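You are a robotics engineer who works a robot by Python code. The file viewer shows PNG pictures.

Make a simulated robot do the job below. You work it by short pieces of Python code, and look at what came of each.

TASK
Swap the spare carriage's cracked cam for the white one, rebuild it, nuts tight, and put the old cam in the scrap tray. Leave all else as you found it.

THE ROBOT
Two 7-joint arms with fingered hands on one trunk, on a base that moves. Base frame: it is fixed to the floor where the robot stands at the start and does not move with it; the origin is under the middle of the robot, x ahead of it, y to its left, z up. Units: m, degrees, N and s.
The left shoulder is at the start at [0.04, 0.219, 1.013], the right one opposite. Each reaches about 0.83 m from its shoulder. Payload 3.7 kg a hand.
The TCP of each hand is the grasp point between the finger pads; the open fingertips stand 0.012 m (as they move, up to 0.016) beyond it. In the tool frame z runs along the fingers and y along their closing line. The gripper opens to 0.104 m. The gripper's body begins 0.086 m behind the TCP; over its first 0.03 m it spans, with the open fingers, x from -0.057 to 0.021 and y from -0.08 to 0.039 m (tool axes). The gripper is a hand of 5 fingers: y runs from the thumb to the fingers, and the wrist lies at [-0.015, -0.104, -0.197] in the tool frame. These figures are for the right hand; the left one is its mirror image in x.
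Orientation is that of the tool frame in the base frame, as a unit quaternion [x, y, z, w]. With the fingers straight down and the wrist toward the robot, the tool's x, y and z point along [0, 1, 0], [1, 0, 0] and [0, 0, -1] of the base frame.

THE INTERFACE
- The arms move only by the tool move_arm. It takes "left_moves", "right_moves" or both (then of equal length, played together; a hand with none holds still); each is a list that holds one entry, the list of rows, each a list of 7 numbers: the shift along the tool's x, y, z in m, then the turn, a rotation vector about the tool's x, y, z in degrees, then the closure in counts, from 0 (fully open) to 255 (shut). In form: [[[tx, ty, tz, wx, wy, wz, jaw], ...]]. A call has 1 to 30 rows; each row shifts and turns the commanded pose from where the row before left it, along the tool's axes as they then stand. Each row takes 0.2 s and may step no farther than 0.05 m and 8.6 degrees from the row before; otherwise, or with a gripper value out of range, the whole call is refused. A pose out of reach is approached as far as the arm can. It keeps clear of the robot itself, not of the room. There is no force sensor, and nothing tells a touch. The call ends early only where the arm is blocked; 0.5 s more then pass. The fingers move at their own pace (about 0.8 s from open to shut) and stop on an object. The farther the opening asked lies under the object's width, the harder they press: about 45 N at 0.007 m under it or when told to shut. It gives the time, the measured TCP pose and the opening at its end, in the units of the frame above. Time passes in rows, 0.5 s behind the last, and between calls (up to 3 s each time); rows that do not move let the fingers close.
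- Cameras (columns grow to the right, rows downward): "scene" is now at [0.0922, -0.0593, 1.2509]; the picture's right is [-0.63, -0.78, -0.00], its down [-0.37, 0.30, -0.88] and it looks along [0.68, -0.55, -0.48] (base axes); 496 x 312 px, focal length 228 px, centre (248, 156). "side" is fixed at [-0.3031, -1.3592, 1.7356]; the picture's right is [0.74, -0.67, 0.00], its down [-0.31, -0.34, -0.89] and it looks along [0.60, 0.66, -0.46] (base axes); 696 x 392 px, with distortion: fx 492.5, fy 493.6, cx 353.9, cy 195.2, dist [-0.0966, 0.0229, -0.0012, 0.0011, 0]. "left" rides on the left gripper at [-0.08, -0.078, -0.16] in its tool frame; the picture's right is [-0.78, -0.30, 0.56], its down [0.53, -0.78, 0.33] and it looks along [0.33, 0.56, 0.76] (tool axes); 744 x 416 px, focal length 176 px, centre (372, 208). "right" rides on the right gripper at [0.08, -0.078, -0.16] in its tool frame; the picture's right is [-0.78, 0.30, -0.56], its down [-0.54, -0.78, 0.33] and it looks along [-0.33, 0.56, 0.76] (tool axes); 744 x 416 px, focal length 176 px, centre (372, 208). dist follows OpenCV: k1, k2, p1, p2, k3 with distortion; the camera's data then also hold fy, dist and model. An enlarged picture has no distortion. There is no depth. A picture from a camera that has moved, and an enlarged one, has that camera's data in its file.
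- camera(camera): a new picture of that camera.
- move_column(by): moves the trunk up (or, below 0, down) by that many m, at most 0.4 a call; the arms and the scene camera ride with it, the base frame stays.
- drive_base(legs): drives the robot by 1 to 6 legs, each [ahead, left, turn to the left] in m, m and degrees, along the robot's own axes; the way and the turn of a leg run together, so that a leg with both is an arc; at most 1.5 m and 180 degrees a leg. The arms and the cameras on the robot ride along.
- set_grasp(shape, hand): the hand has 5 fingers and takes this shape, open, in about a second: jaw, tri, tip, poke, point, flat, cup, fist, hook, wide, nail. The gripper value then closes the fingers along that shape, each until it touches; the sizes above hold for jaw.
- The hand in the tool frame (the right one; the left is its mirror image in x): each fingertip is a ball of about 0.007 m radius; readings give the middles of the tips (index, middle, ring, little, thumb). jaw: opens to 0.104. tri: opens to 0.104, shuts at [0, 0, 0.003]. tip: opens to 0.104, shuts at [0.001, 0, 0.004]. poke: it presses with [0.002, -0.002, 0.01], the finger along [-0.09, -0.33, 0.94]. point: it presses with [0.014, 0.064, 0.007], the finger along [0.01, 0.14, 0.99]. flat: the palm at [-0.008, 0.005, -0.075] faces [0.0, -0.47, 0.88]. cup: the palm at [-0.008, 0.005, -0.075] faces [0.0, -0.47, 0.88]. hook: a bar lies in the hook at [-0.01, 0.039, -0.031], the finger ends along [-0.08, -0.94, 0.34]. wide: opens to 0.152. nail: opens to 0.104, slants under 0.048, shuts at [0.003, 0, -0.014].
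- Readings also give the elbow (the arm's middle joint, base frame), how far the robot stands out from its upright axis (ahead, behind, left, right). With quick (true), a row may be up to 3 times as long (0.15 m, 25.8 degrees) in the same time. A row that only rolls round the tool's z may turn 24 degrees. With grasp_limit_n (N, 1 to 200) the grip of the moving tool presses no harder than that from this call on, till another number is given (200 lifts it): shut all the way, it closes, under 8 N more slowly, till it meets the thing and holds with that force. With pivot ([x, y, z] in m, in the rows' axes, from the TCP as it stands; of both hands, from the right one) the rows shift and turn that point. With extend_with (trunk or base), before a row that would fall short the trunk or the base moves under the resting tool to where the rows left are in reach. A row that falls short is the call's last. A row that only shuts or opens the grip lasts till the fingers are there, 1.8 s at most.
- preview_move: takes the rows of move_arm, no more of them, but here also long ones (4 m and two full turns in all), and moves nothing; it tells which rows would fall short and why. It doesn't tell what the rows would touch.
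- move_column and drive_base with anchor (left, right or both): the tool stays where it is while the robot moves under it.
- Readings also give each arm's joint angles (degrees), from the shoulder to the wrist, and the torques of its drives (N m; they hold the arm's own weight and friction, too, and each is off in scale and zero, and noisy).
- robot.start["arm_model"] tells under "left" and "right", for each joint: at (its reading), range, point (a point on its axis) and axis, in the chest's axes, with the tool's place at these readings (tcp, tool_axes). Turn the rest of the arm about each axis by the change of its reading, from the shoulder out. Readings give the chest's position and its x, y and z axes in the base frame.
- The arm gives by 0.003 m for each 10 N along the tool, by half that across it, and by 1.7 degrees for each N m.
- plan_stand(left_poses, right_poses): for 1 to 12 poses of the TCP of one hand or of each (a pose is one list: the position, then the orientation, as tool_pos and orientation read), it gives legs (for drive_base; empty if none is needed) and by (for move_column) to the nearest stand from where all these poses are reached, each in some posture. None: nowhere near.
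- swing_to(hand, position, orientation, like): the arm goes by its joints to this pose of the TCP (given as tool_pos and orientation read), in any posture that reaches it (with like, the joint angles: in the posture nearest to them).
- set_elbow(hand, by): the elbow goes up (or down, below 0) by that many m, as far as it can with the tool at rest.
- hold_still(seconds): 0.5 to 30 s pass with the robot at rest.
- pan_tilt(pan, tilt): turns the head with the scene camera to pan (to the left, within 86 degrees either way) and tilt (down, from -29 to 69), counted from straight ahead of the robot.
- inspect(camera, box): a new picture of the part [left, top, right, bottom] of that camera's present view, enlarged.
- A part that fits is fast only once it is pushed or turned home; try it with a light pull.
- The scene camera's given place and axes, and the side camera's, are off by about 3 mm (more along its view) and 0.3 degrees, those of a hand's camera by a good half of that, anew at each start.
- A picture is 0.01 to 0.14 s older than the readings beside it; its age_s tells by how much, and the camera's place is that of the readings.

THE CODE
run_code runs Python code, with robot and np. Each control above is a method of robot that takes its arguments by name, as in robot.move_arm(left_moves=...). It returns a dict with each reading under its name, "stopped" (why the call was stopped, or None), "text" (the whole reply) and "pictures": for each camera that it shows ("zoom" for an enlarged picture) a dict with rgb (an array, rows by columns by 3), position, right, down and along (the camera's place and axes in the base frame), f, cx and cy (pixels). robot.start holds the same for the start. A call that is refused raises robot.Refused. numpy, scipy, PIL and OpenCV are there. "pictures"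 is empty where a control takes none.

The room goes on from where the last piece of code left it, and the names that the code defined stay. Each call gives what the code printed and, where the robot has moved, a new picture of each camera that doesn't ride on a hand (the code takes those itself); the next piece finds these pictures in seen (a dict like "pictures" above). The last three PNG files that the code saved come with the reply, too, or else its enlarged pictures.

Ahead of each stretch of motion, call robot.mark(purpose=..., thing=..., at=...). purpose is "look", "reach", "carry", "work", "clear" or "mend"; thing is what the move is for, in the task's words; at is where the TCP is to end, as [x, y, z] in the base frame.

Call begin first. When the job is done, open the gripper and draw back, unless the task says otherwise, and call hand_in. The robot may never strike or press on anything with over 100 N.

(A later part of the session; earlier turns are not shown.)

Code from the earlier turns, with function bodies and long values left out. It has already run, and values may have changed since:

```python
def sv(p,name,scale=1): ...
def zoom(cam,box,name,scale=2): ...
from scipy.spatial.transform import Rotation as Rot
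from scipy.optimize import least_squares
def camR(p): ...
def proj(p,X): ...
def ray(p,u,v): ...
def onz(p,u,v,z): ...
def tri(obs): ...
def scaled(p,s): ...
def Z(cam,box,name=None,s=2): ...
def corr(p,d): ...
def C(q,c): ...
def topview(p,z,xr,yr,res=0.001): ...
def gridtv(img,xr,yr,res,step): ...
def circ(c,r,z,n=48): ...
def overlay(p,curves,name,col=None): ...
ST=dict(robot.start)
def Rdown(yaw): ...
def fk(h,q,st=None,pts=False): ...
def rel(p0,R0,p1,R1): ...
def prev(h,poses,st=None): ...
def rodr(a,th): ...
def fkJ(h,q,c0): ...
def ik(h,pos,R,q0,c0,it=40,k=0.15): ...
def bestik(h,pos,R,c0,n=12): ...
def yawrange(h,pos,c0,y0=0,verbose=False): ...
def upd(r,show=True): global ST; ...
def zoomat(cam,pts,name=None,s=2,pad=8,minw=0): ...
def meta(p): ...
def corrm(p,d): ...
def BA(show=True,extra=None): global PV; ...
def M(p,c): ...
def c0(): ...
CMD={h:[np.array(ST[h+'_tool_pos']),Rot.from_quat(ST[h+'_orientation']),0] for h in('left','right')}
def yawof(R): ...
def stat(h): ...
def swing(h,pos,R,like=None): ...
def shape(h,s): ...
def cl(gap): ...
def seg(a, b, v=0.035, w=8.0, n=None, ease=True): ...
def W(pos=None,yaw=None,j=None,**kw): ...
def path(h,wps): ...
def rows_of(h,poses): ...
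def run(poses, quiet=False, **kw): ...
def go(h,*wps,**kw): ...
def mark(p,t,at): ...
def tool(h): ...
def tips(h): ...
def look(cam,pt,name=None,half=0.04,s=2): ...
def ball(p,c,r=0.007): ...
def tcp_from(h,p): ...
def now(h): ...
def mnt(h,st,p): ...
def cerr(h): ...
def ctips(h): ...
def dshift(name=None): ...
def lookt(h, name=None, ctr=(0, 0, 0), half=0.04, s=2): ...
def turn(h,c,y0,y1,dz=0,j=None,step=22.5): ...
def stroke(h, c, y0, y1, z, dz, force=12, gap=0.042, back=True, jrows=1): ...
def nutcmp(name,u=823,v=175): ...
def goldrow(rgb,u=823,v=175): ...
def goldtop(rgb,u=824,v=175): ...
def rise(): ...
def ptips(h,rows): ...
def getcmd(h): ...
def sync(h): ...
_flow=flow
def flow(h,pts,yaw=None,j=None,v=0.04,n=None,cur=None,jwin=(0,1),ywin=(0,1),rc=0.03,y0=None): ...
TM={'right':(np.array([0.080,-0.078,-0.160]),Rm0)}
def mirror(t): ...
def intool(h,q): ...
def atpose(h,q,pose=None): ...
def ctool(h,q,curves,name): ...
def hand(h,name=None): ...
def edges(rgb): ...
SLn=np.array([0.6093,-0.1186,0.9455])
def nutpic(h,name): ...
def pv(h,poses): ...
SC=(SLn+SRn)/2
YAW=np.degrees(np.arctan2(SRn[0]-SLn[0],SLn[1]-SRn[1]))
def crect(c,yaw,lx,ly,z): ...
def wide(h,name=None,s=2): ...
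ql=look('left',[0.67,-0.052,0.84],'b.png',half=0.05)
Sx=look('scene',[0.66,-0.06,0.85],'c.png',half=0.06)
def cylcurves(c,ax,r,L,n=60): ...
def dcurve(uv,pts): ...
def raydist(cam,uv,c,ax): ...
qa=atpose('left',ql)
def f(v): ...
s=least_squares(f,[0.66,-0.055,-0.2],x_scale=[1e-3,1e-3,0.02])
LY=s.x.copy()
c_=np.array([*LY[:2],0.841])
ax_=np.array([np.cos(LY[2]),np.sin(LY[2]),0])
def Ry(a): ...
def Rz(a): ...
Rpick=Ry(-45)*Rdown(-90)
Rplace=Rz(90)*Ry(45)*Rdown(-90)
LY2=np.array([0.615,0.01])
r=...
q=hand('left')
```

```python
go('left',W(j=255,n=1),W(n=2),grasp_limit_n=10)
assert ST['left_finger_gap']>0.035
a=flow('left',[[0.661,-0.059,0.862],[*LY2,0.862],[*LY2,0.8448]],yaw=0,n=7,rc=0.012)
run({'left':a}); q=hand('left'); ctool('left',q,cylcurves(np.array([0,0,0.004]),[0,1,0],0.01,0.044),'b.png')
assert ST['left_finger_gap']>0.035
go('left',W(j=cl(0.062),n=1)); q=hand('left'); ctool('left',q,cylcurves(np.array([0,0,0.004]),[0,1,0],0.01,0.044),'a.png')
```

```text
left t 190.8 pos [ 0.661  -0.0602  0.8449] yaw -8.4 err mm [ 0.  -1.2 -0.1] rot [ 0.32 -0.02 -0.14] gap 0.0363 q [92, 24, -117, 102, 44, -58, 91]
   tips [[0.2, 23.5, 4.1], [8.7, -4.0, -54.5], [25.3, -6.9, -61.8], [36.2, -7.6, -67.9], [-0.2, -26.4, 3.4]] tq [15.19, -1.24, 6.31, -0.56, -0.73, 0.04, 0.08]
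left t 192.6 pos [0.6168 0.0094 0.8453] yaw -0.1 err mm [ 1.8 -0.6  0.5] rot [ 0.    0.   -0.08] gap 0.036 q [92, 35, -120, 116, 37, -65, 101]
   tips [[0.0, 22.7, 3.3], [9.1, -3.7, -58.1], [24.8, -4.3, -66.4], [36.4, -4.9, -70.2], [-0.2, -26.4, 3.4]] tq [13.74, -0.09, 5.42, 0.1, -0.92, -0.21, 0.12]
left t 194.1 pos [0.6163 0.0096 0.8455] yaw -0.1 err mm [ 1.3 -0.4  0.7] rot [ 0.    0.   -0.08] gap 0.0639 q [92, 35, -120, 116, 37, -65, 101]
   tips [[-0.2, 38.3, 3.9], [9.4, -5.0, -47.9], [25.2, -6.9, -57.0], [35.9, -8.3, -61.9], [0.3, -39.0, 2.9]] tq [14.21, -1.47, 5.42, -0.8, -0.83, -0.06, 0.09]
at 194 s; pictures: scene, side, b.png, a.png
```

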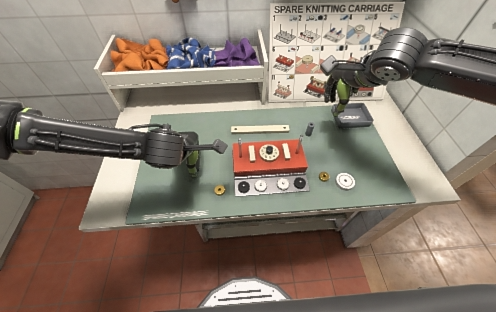

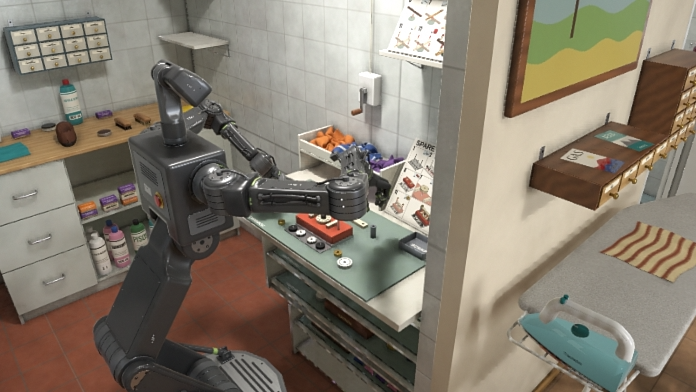

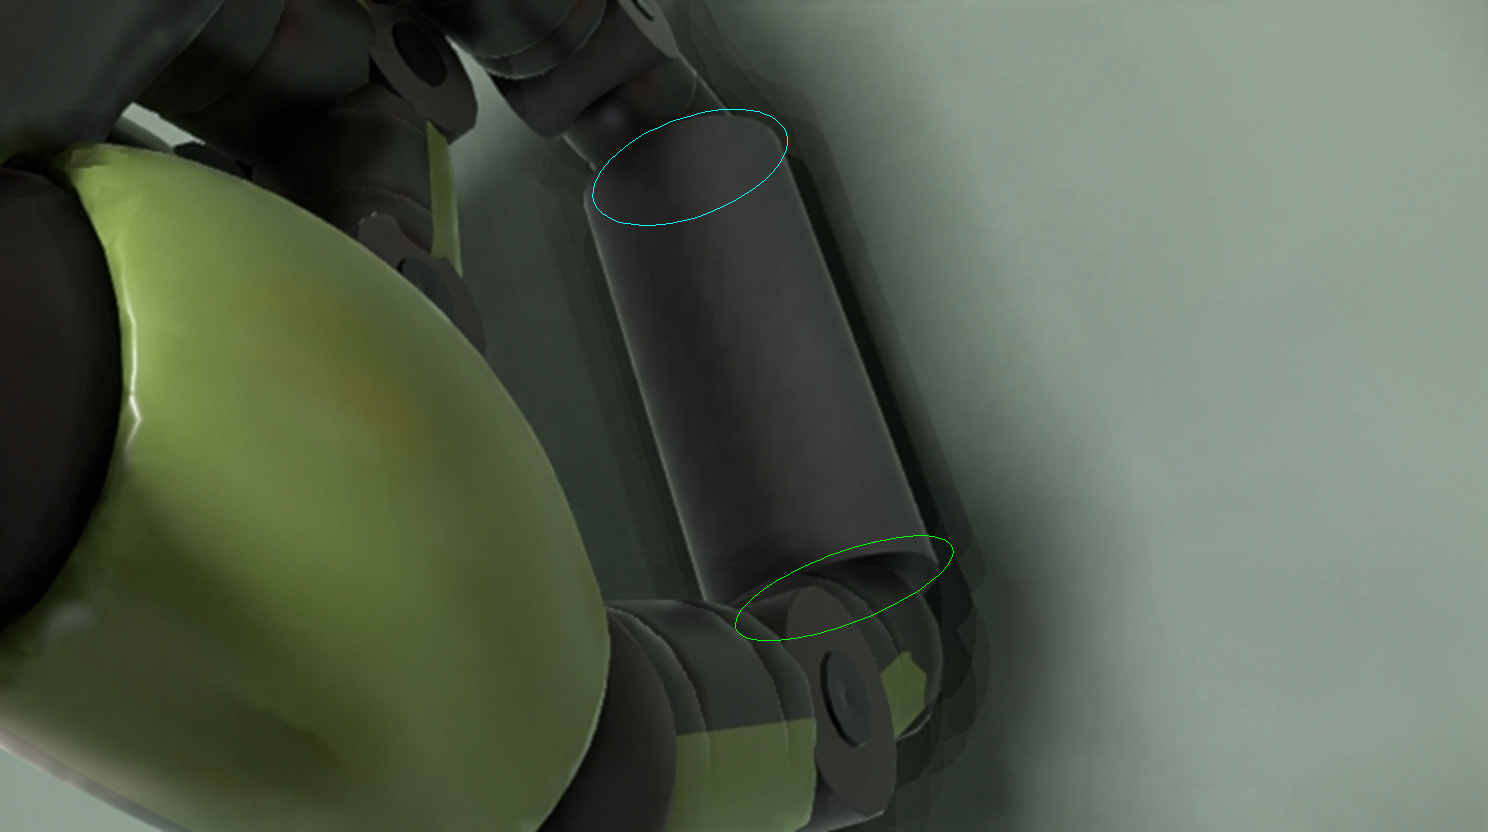

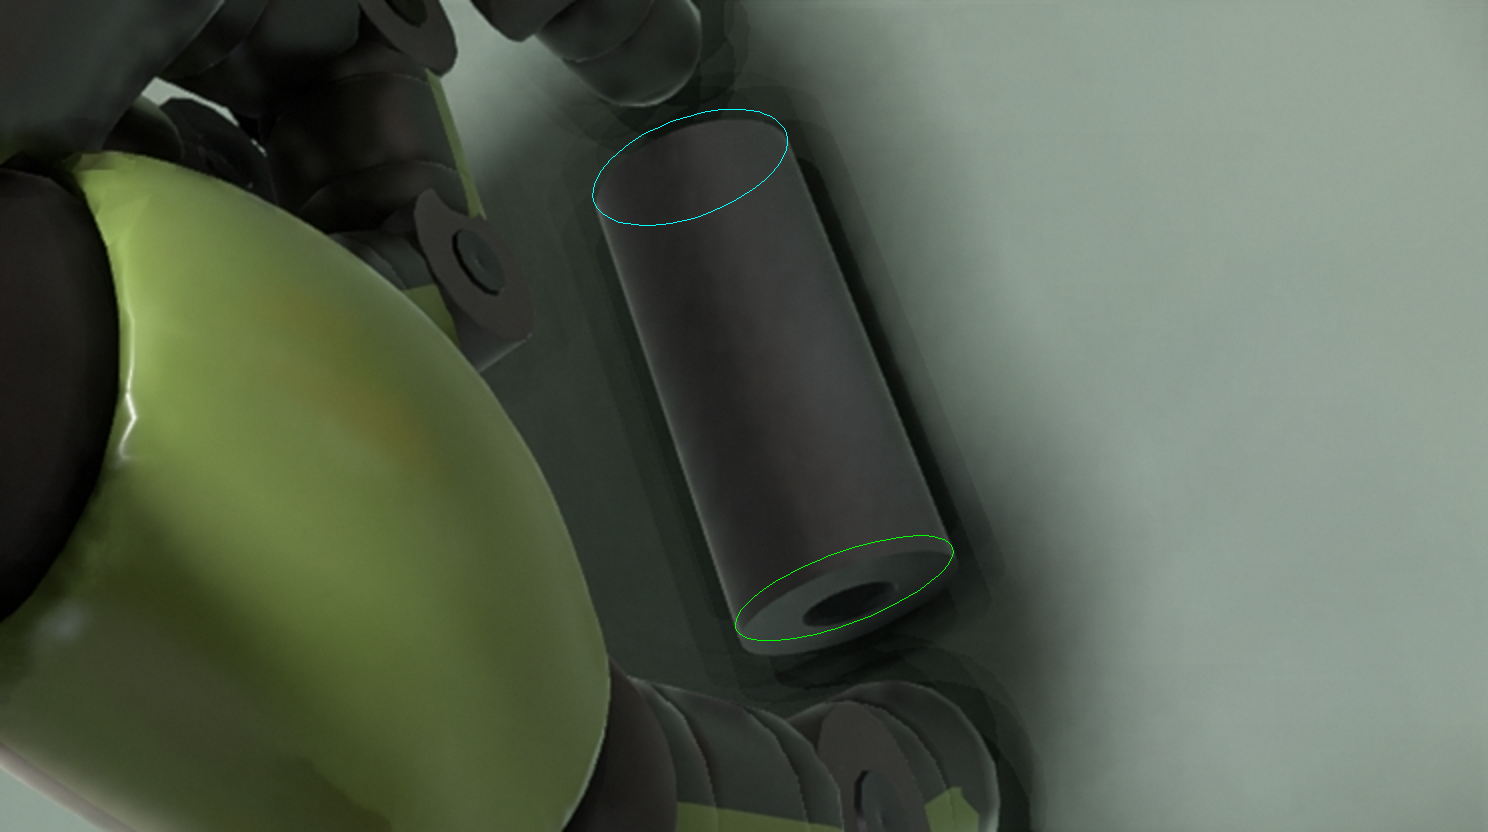

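```python
def rflow(h,pts,R1,j=None,rwin=(0,1),n=None,cur=None,rc=0.02,jwin=(0,1),v=0.04):
    cur=cur or CMD[h]; rv=(cur[1].inv()*R1).as_rotvec(degrees=True)
    c2=[cur[0],Rdown(0),cur[2]]
    n=max(n or 0,len(_flow(h,pts,j=j,cur=c2,rc=rc,v=v)),int(np.ceil(np.linalg.norm(rv)/8.2/(rwin[1]-rwin[0]))))
    out=_flow(h,pts,j=j,cur=c2,rc=rc,n=n,jwin=jwin)
    for i,o in enumerate(out): o[1]=cur[1]*Rot.from_rotvec(rv*np.clip(((i+1)/n-rwin[0])/(rwin[1]-rwin[0]),0,1),degrees=True)
    return out
G=np.array([0.6115,0.0098,0.8402]); TP=G-Rpick.apply([0,0,0.0037])
a=path('left',[W([*LY2,0.872],n=2)])
a+=rflow('left',[[0.61,0.01,0.885],TP+[0,0,0.025]],Rpick,j=cl(0.038),cur=a[-1])
a+=seg(a[-1],[TP+[0,0,0.008],Rpick,a[-1][2]],n=2); a+=seg(a[-1],[TP,Rpick,a[-1][2]],n=2)
assert pv('left',a)
mark('mend','left spacer',TP)
run({'left':a}); cerr('left')
q=hand('left'); cc=cylcurves(np.array([0.6148,0.0098,0.8408]),[1,0,0],0.01,0.044); overlay(atpose('left',q),cc,'a.png')
Sx=look('scene',G,None); overlay(Sx,cc+[ball(Sx,t) for t in (CMD['left'][0]+CMD['left'][1].apply(np.array(ST['left_fingertips'])))[[0,4]]],'b.png')
```

```text
left t 198.9 pos [0.6086 0.0089 0.8439] yaw -89.9 err mm [-0.3 -0.9  1.1] rot [0.06 0.08 0.15] gap 0.0349 q [88, 50, -127, 120, -9, -24, 34]
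   tips [[-0.2, 25.5, 4.2], [9.4, -5.0, -47.9], [25.0, -7.4, -56.6], [36.8, -8.3, -61.8], [0.1, -25.8, 2.9]] tq [12.25, -0.93, 5.25, 1.85, -0.37, -0.07, -0.04]
  cam-tcp [0.6111 0.0098 0.8441] err [2.2 0.  1.3] rot [-0.15 -0.03  0.02]
at 199 s; pictures: scene, side, a.png, b.png
```

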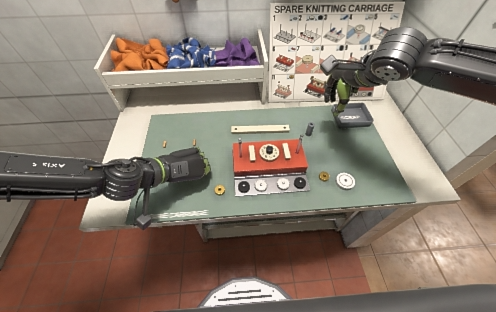

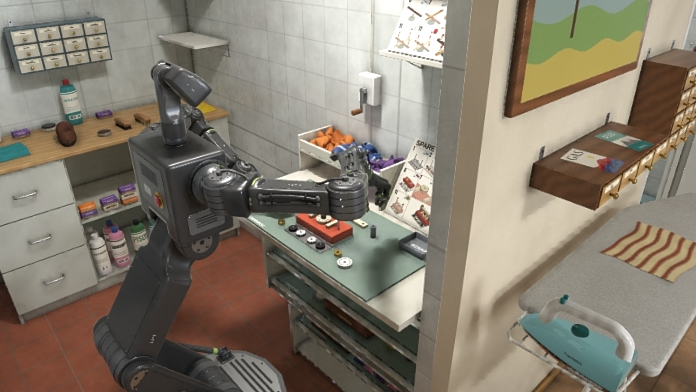

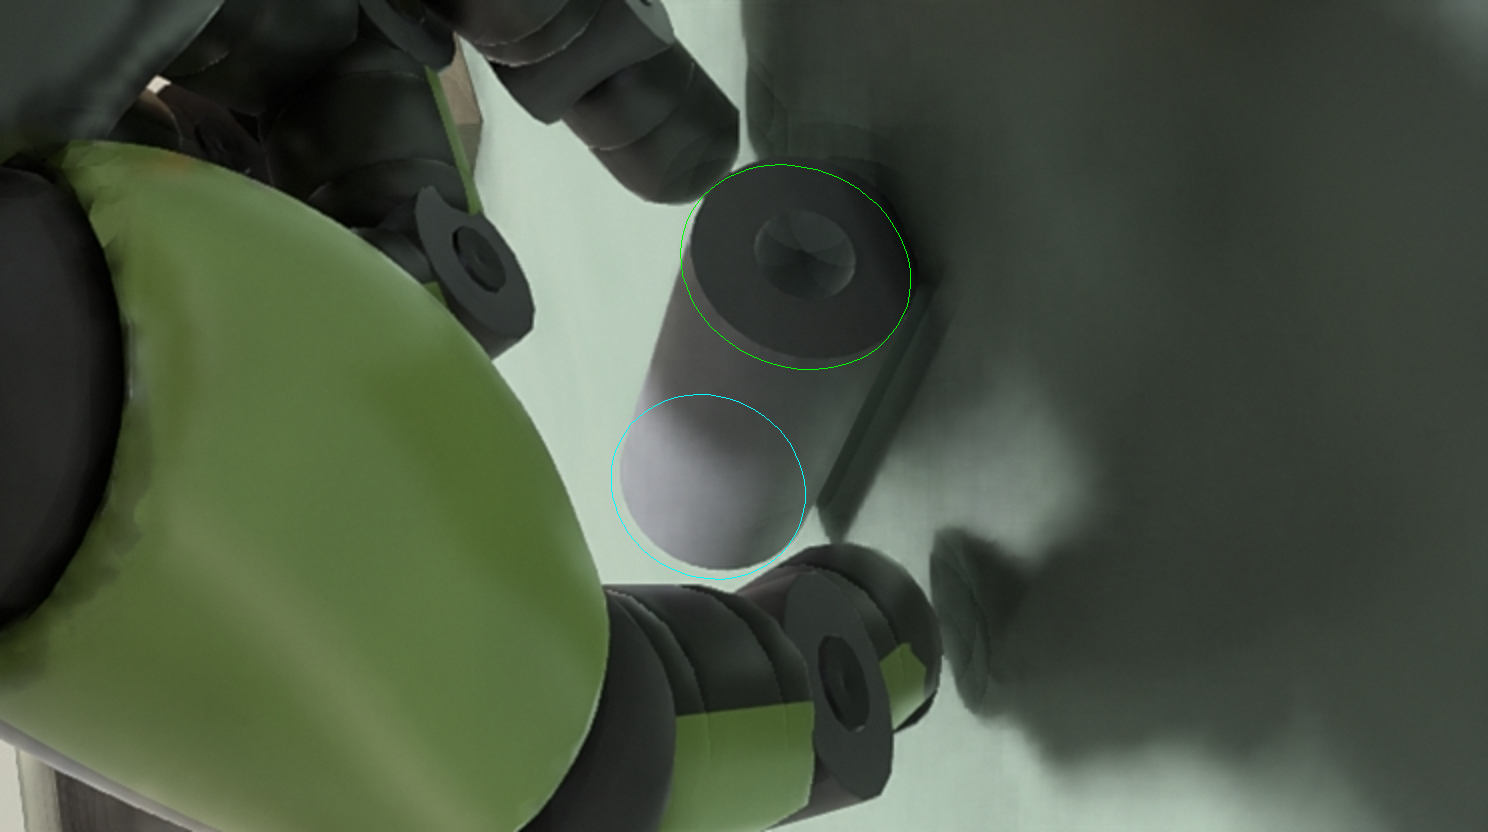

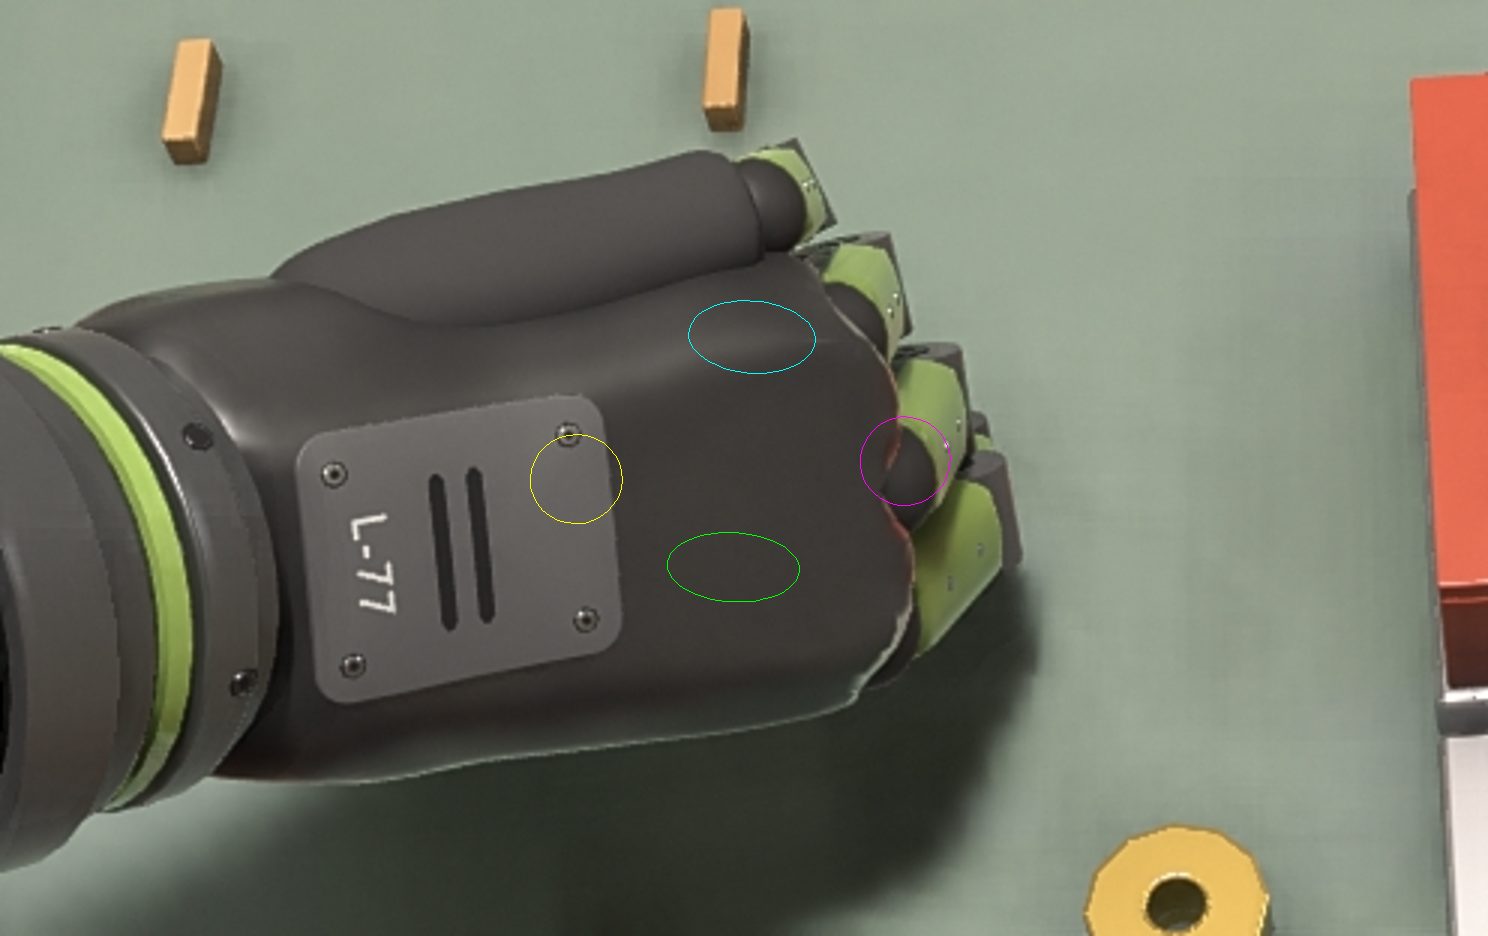

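```python
go('left',W(d=[0,-0.0005,-0.0008],n=1),W(j=255,n=1),W(n=2),grasp_limit_n=9)
go('left',W(d=[0,0,0.018],n=3))
q=hand('left'); cct=[Rpick.inv().apply(c-TP) for c in cc]; ctool('left',q,cct,'a.png')
```

```text
left t 201.0 pos [0.6091 0.0084 0.8431] yaw -89.9 err mm [ 0.2 -0.9  1.1] rot [0.06 0.08 0.15] gap 0.0137 q [88, 50, -127, 119, -9, -24, 34]
   tips [[-0.6, 13.0, 3.9], [8.8, -3.3, -54.2], [25.0, -5.9, -63.2], [35.7, -7.1, -67.8], [0.1, -15.9, 3.1]] tq [11.04, -0.6, 5.02, 0.17, -0.23, 0.14, 0.16]
left t 202.0 pos [0.61   0.0087 0.861 ] yaw -89.9 err mm [ 1.1 -0.6  1. ] rot [0.06 0.08 0.15] gap 0.0138 q [92, 51, -129, 122, -6, -24, 33]
   tips [[-0.6, 13.0, 3.9], [8.2, -2.2, -59.4], [25.2, -5.7, -66.2], [37.3, -6.0, -70.9], [0.1, -15.9, 3.1]] tq [12.68, -0.98, 5.31, 0.63, -0.4, 0.1, 0.12]
at 202 s; pictures: scene, side, a.png
```

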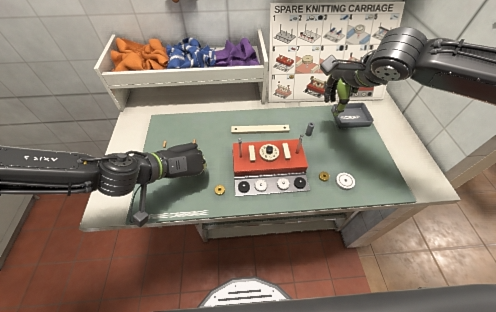

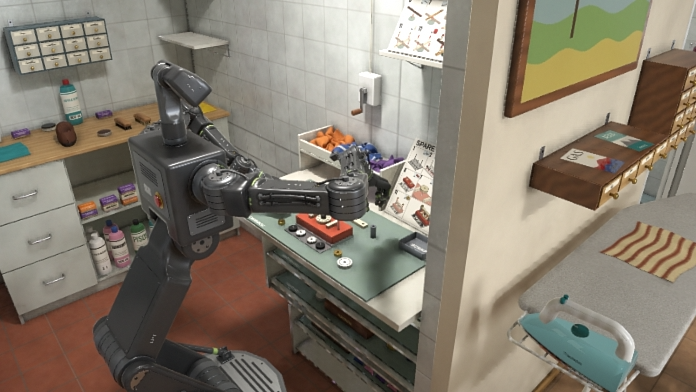

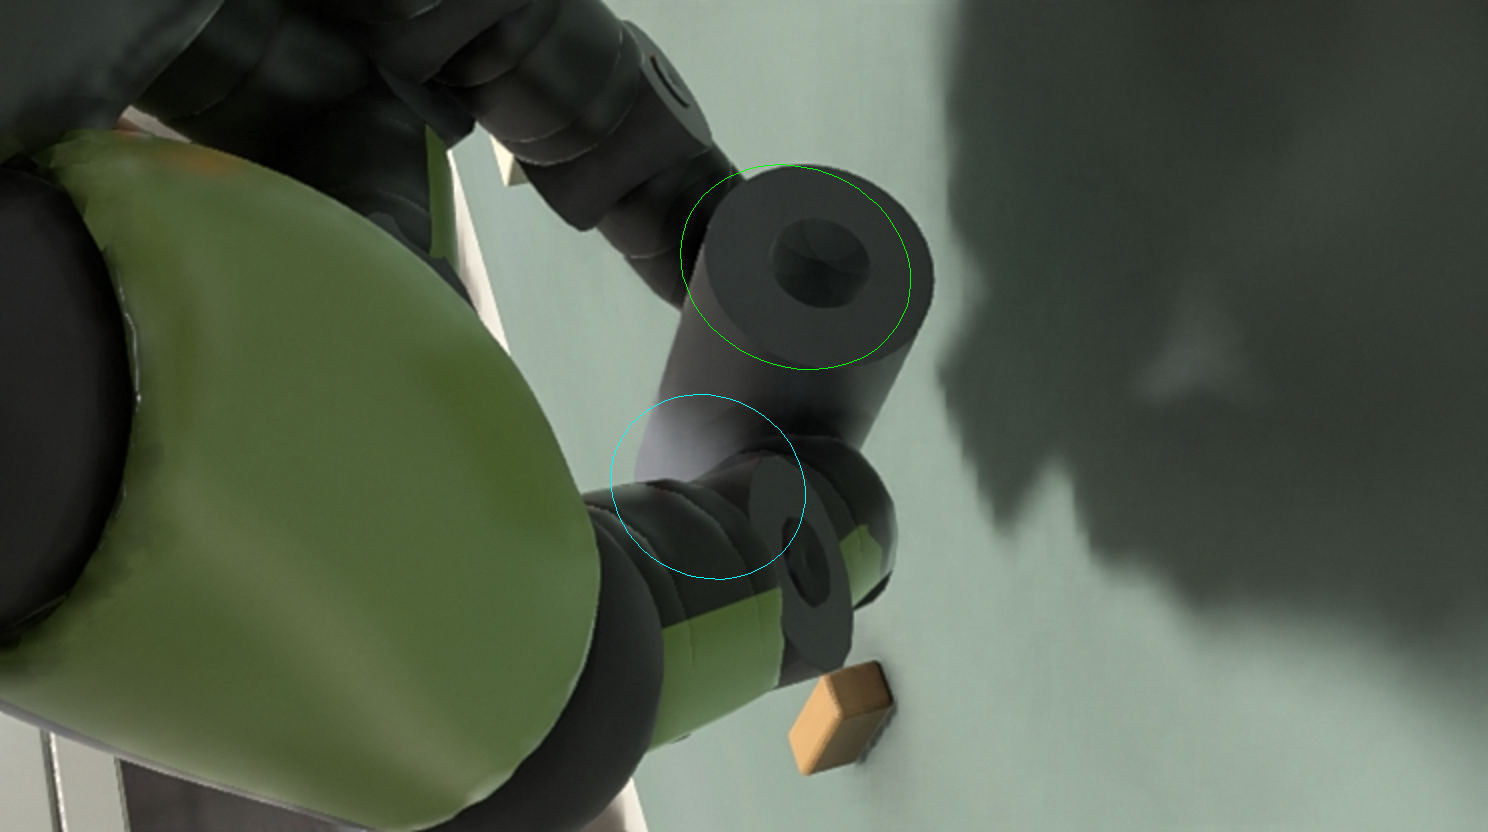

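```python
SPLP=np.array([0.628,-0.048])
GP=np.array([*SPLP,0.8565]); TP2=GP-Rplace.apply([0,0,0.0037])
a=rflow('left',[[0.615,0.0,0.895],TP2+[0,0.005,0.035],TP2+[0,0,0.010]],Rplace,rwin=(0,0.88))
assert pv('left',a)
mark('mend','left spacer',TP2)
run({'left':a})
q=hand('left'); ctool('left',q,cct,'a.png')
cw=[CMD['left'][0]+CMD['left'][1].apply(c) for c in cct]
Sx=look('scene',GP,None); overlay(Sx,cw,'b.png'); Dx=look('side',GP,None); overlay(Dx,cw,'c.png')
```

```text
left t 205.9 pos [ 0.6286 -0.0451  0.8677] yaw 0.0 err mm [ 0.6  0.3 -1.4] rot [ 0.18 -0.26  0.02] gap 0.0138 q [64, 51, -92, 111, 27, -27, 106]
   tips [[-0.6, 13.0, 3.9], [8.2, -2.2, -59.4], [25.2, -5.7, -66.2], [37.3, -6.0, -70.9], [0.1, -15.9, 3.1]] tq [11.45, 1.63, 6.89, 1.83, -0.48, 0.59, 0.0]
at 206 s; pictures: scene, side, a.png, b.png, c.png
```

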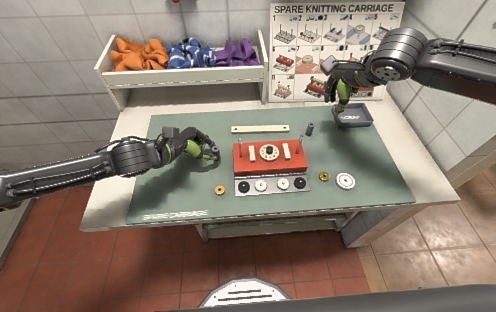

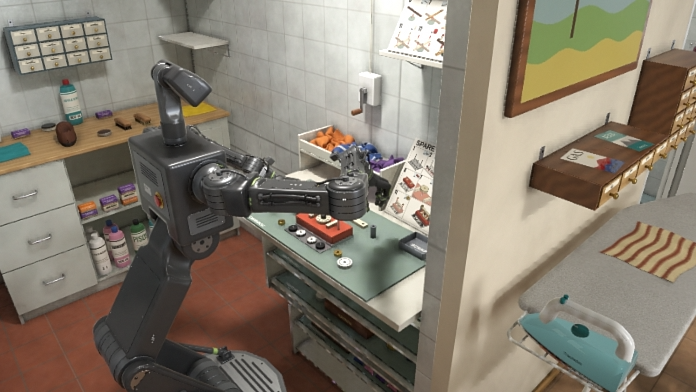

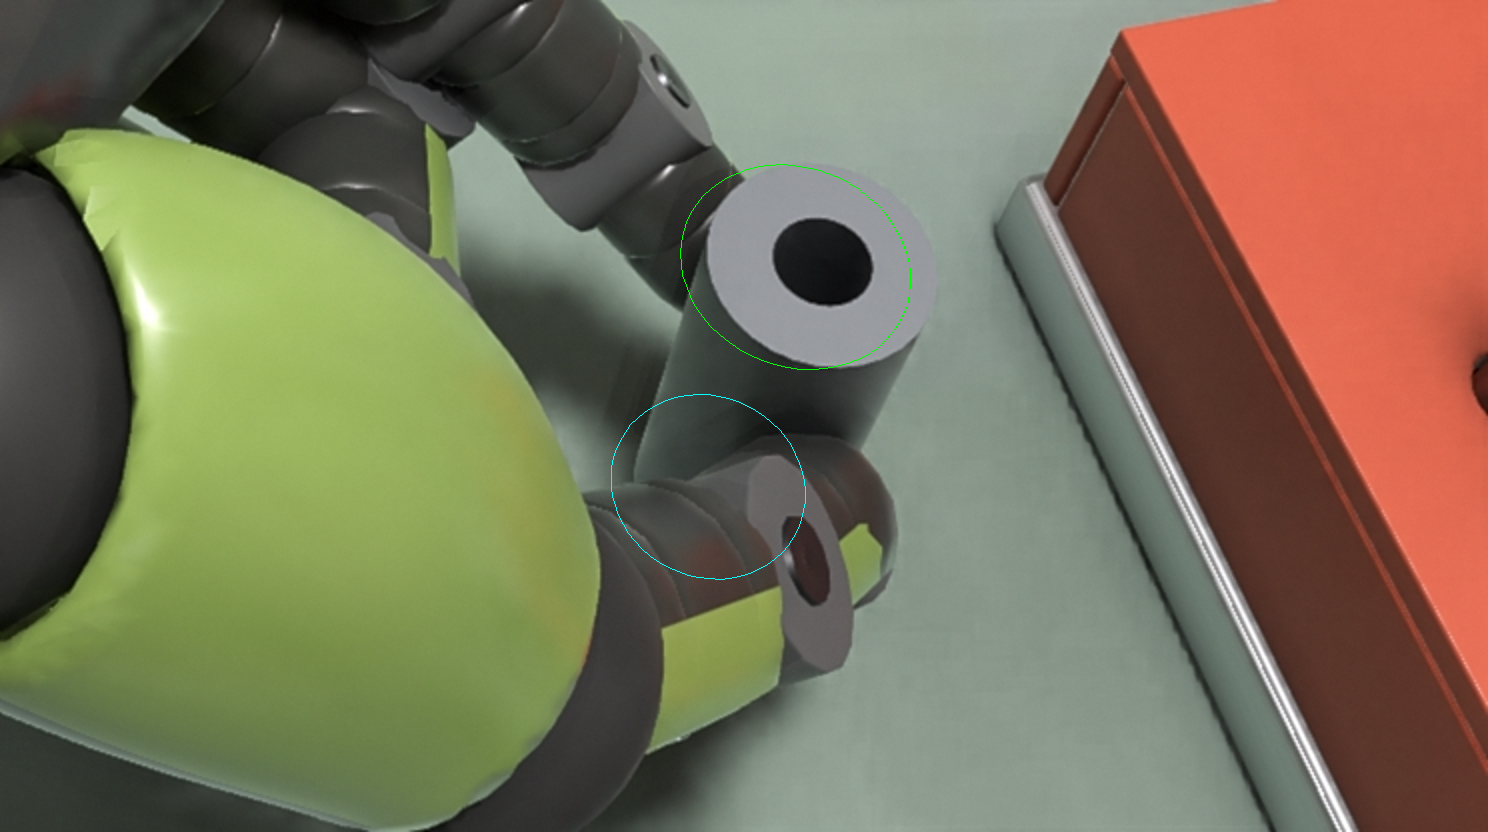

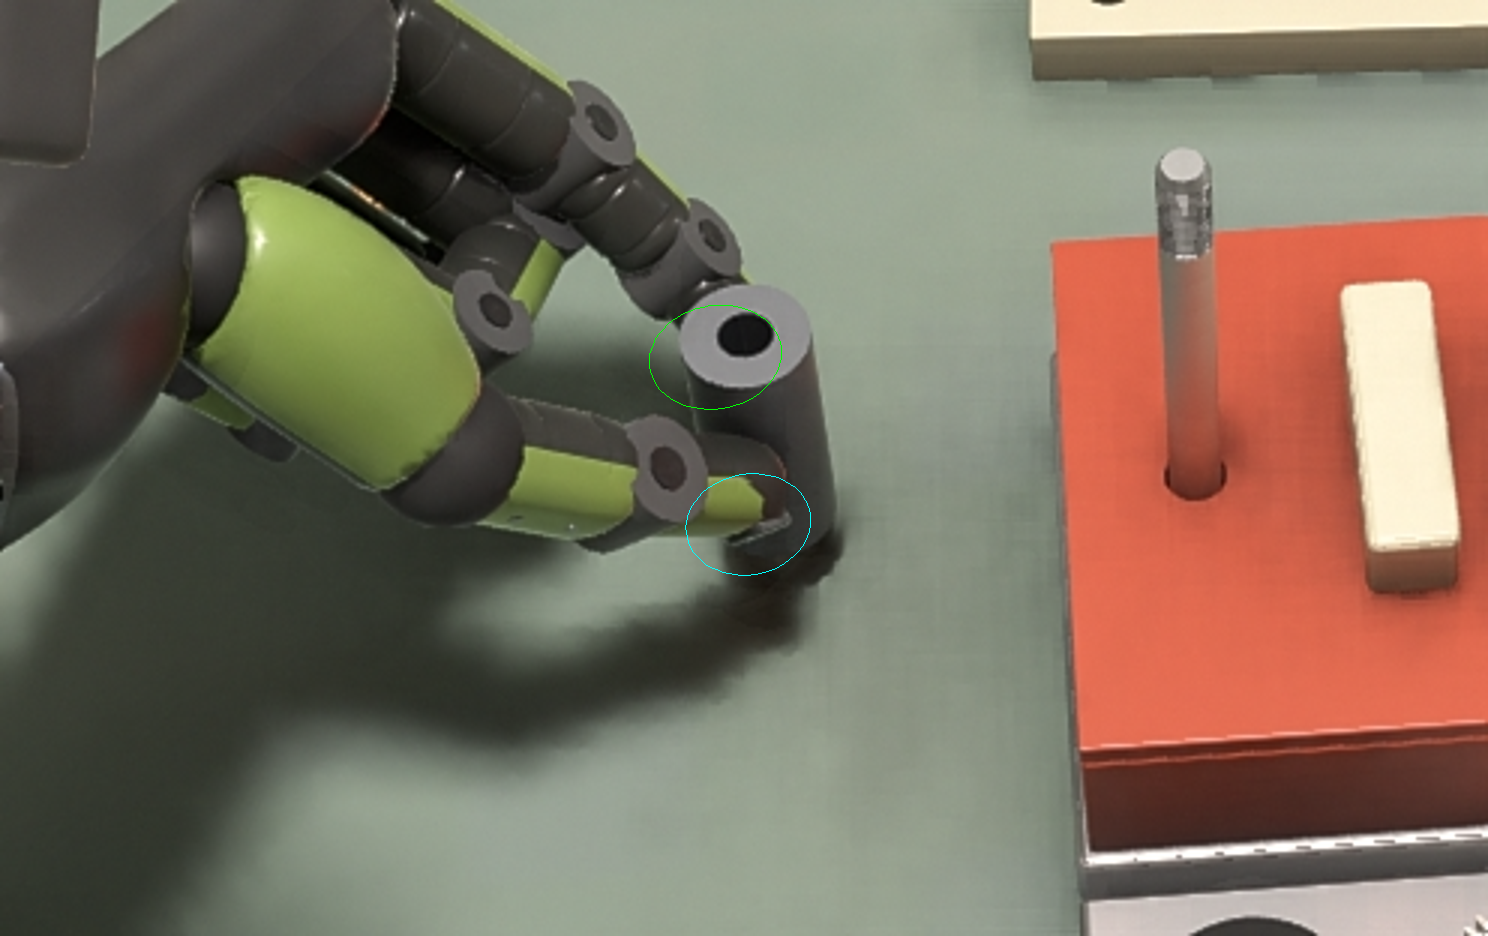

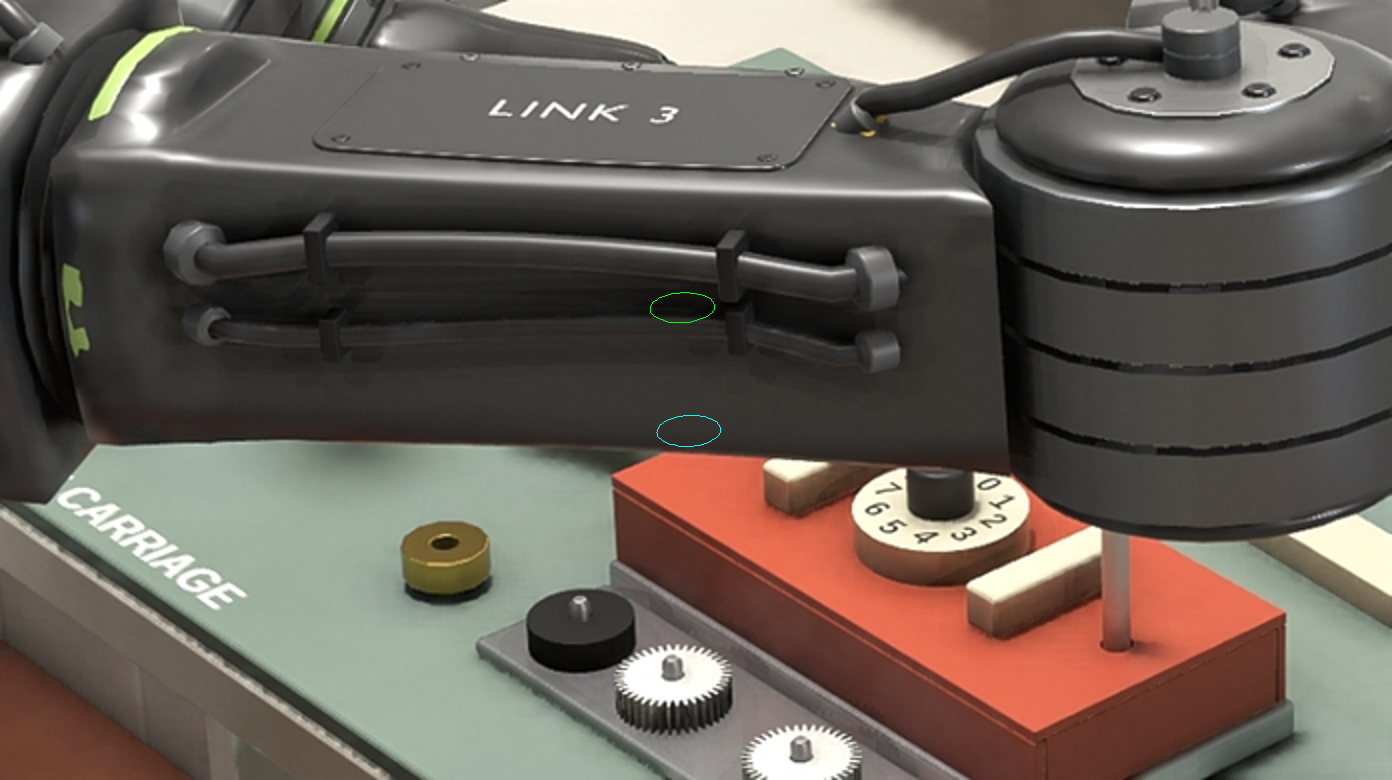

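```python
def cpt(u,v,z): return np.array([SC[0],SC[1],0])+Rz(YAW).apply([u,v,z])
def refine(q,pairs,rot=True,sig=(0.003,0.15)):
    def f(v):
        qq=corrm(q,v); return np.r_[((proj(qq,np.array([a for a,_ in pairs]))-np.array([b_ for _,b_ in pairs]))/1.5).ravel(),v[:3]/sig[0],np.degrees(v[3:])/(sig[1] if rot else 1e-4)]
    s=least_squares(f,np.zeros(6),x_scale=1e-3); print('refine',np.round(s.x[:3]*1000,1),np.round(np.degrees(s.x[3:]),2),'res px',np.round(s.fun[:-6]*1.5,1)); return corrm(q,s.x)
Sr=refine(Sx,[(cpt(0.0475,0.098,0.872),(1053,242)),(cpt(-0.0475,0.098,0.872),(1080,749)),(SLn,(1184,163))])
print(tri([(Sr,745,334),(atpose('left',q),823,262)]))
```

```text
refine [-0.7  0.5  1.3] [-0.04 -0.   -0.07] res px [-0.1  0.4  0.6 -0.3 -0.5 -0.1]
(array([ 0.62936507, -0.05074339,  0.88497072]), array([1.49, 1.49]))
at 206 s; pictures: none, as the robot has not moved
```

```python
go('left',W(d=[0,0,-0.0102],n=3),W(j=cl(0.040),n=1),quiet=True); q=hand('left'); ctool('left',q,cct,'a.png')
mark('clear','left spacer',[0.60,0.06,0.95])
a=rflow('left',[CMD['left'][0]+[0,0.03,0.03],[0.61,0.03,0.93],[0.60,0.06,0.95]],Rdown(0),rwin=(0.2,1))
CAPZ=0.8965
b_=flow('right',[[0.64,-0.27,0.985],[*SC[:2],0.975],[*SC[:2],0.925]],yaw=0,j=cl(0.036),n=len(a)+3,rc=0.04)
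assert pv('left',a) and pv('right',b_)
mark('reach','cap',[*SC[:2],CAPZ])
run({'left':a,'right':b_}); cerr('right')
q=hand('right'); overlay(atpose('right',q),[circ(SC,0.0095,0.9006),circ(SC,0.026,0.884)],'b.png')
```

```text
left t 211.1 pos [0.6015 0.0617 0.9484] yaw 0.3 err mm [ 1.5  1.7 -1.6] rot [0.08 0.24 0.32] gap 0.0385 q [97, 52, -104, 126, 51, -73, 83]
   tips [[-0.7, 27.1, 3.6], [7.3, -3.8, -47.1], [24.8, -6.8, -54.6], [35.9, -8.8, -61.7], [0.0, -27.9, 2.4]] tq [11.92, -1.61, 6.39, -0.59, -0.84, 0.05, 0.07]
right t 211.1 pos [ 0.6129 -0.1977  0.9248] yaw -0.1 err mm [ 2.5 -1.  -0.2] rot [ 0.    0.   -0.08] gap 0.0373 q [92, 36, -103, 120, 48, -78, 93]
   tips [[8.0, 25.1, 4.8], [-9.1, 25.0, 4.1], [-24.7, -7.5, -54.9], [-36.3, -8.8, -61.7], [-0.2, -25.7, 3.5]] tq [13.57, 0.12, 6.03, 0.06, -0.76, 0.0, -0.02]
  cam-tcp [ 0.6115 -0.1988  0.9251] err [ 1.1 -2.1  0.1] rot [ 0.15 -0.06 -0.22]
at 211 s; pictures: scene, side, a.png, b.png
```

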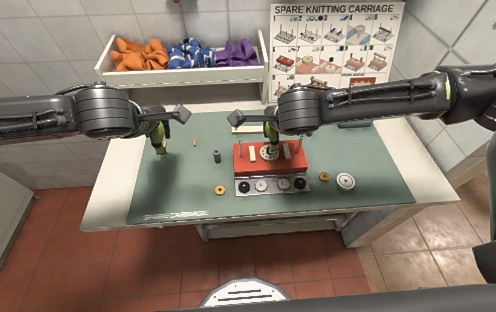

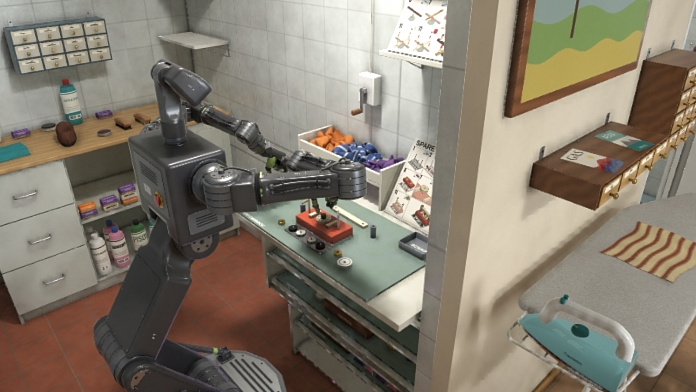

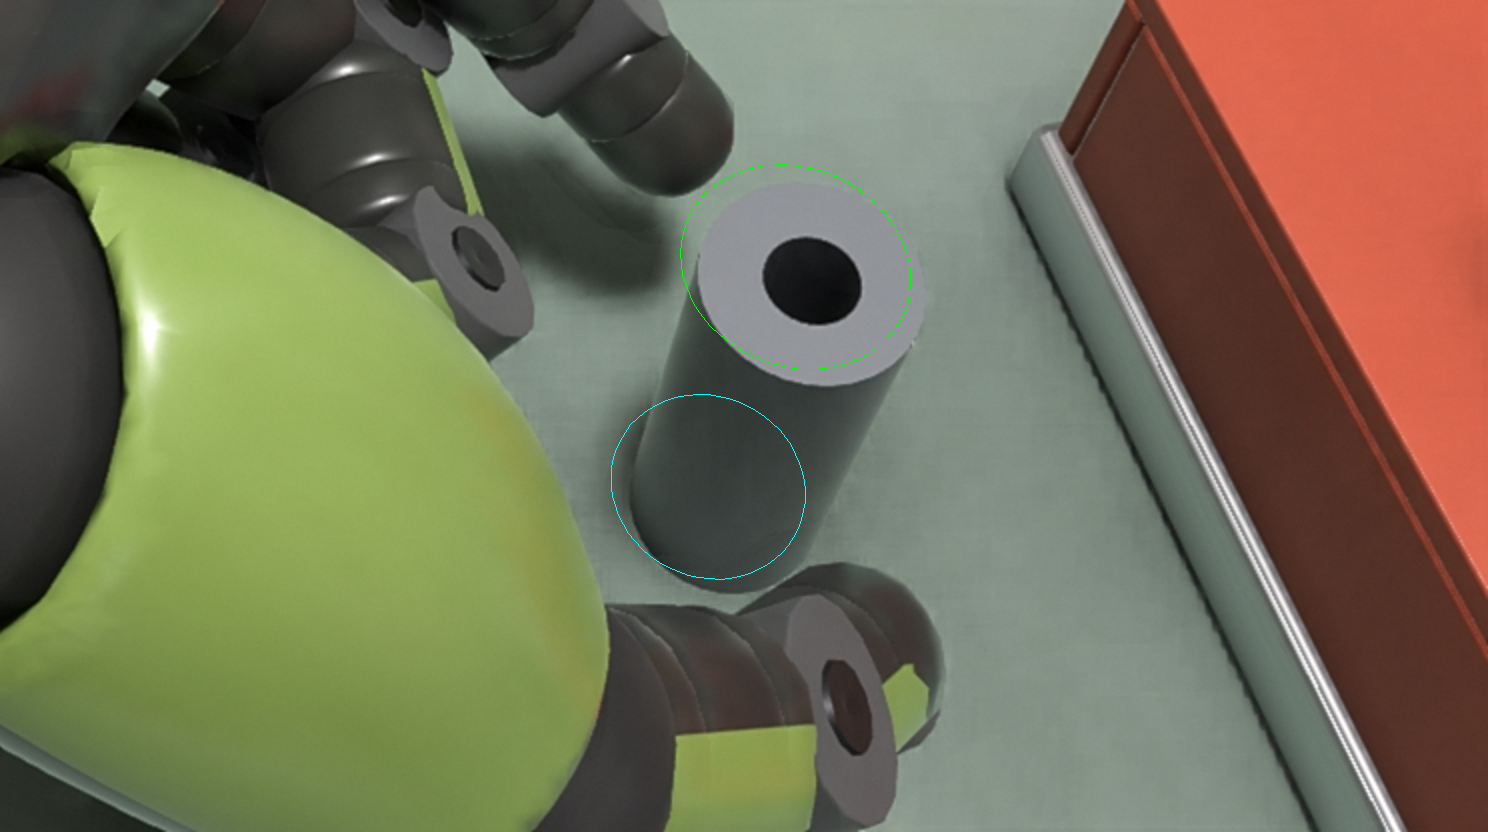

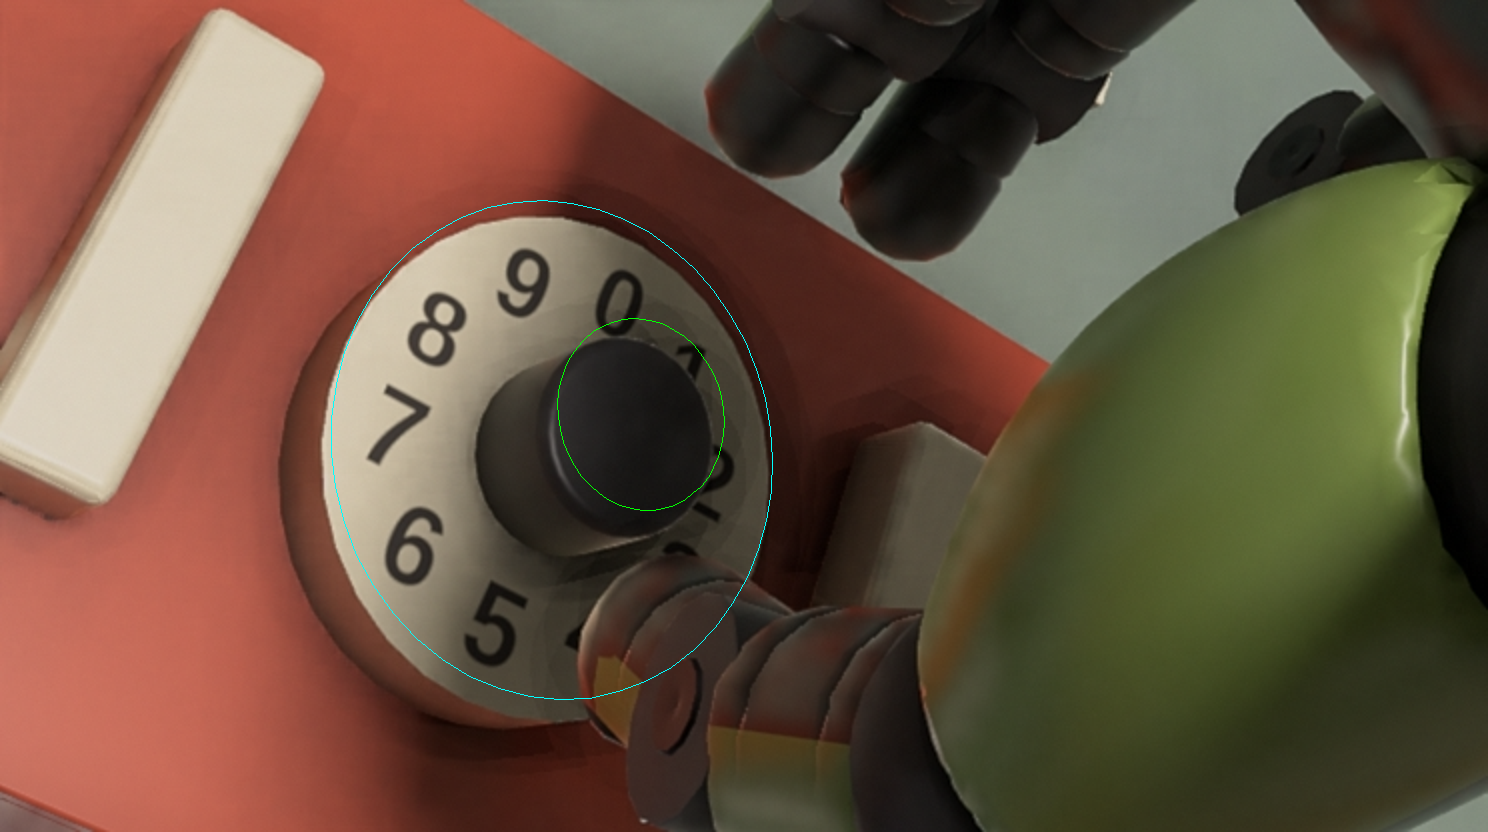

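```python
go('right',W([*SC[:2],0.905],j=cl(0.033),n=2),W([*SC[:2],CAPZ],n=3)); cerr('right')
q=hand('right'); overlay(atpose('right',q),[circ(SC,0.0095,0.9006),circ(SC,0.026,0.884)],'a.png')
DREF=Z('side',[285,195,365,275]); dshift('b.png')
```

```text
right t 212.4 pos [ 0.6118 -0.1975  0.8982] yaw -0.1 err mm [ 1.4 -0.8  1.7] rot [ 0.    0.   -0.08] gap 0.0346 q [88, 35, -105, 119, 43, -77, 94]
   tips [[9.0, 23.0, 4.4], [-9.0, 22.7, 4.3], [-24.7, -7.5, -54.9], [-35.8, -8.3, -60.7], [-0.3, -24.8, 3.2]] tq [13.3, 0.43, 5.87, 0.57, -0.81, -0.01, 0.0]
  cam-tcp [ 0.6124 -0.1978  0.898 ] err [ 2.  -1.1  1.5] rot [ 0.16  0.01 -0.07]
carriage shift px (0.28mm): [(0, 0, 1.0), (0, 0, 1.0), (0, 0, 1.0), (0, 0, 1.0)]
at 212 s; pictures: scene, side, a.png, b.png
```

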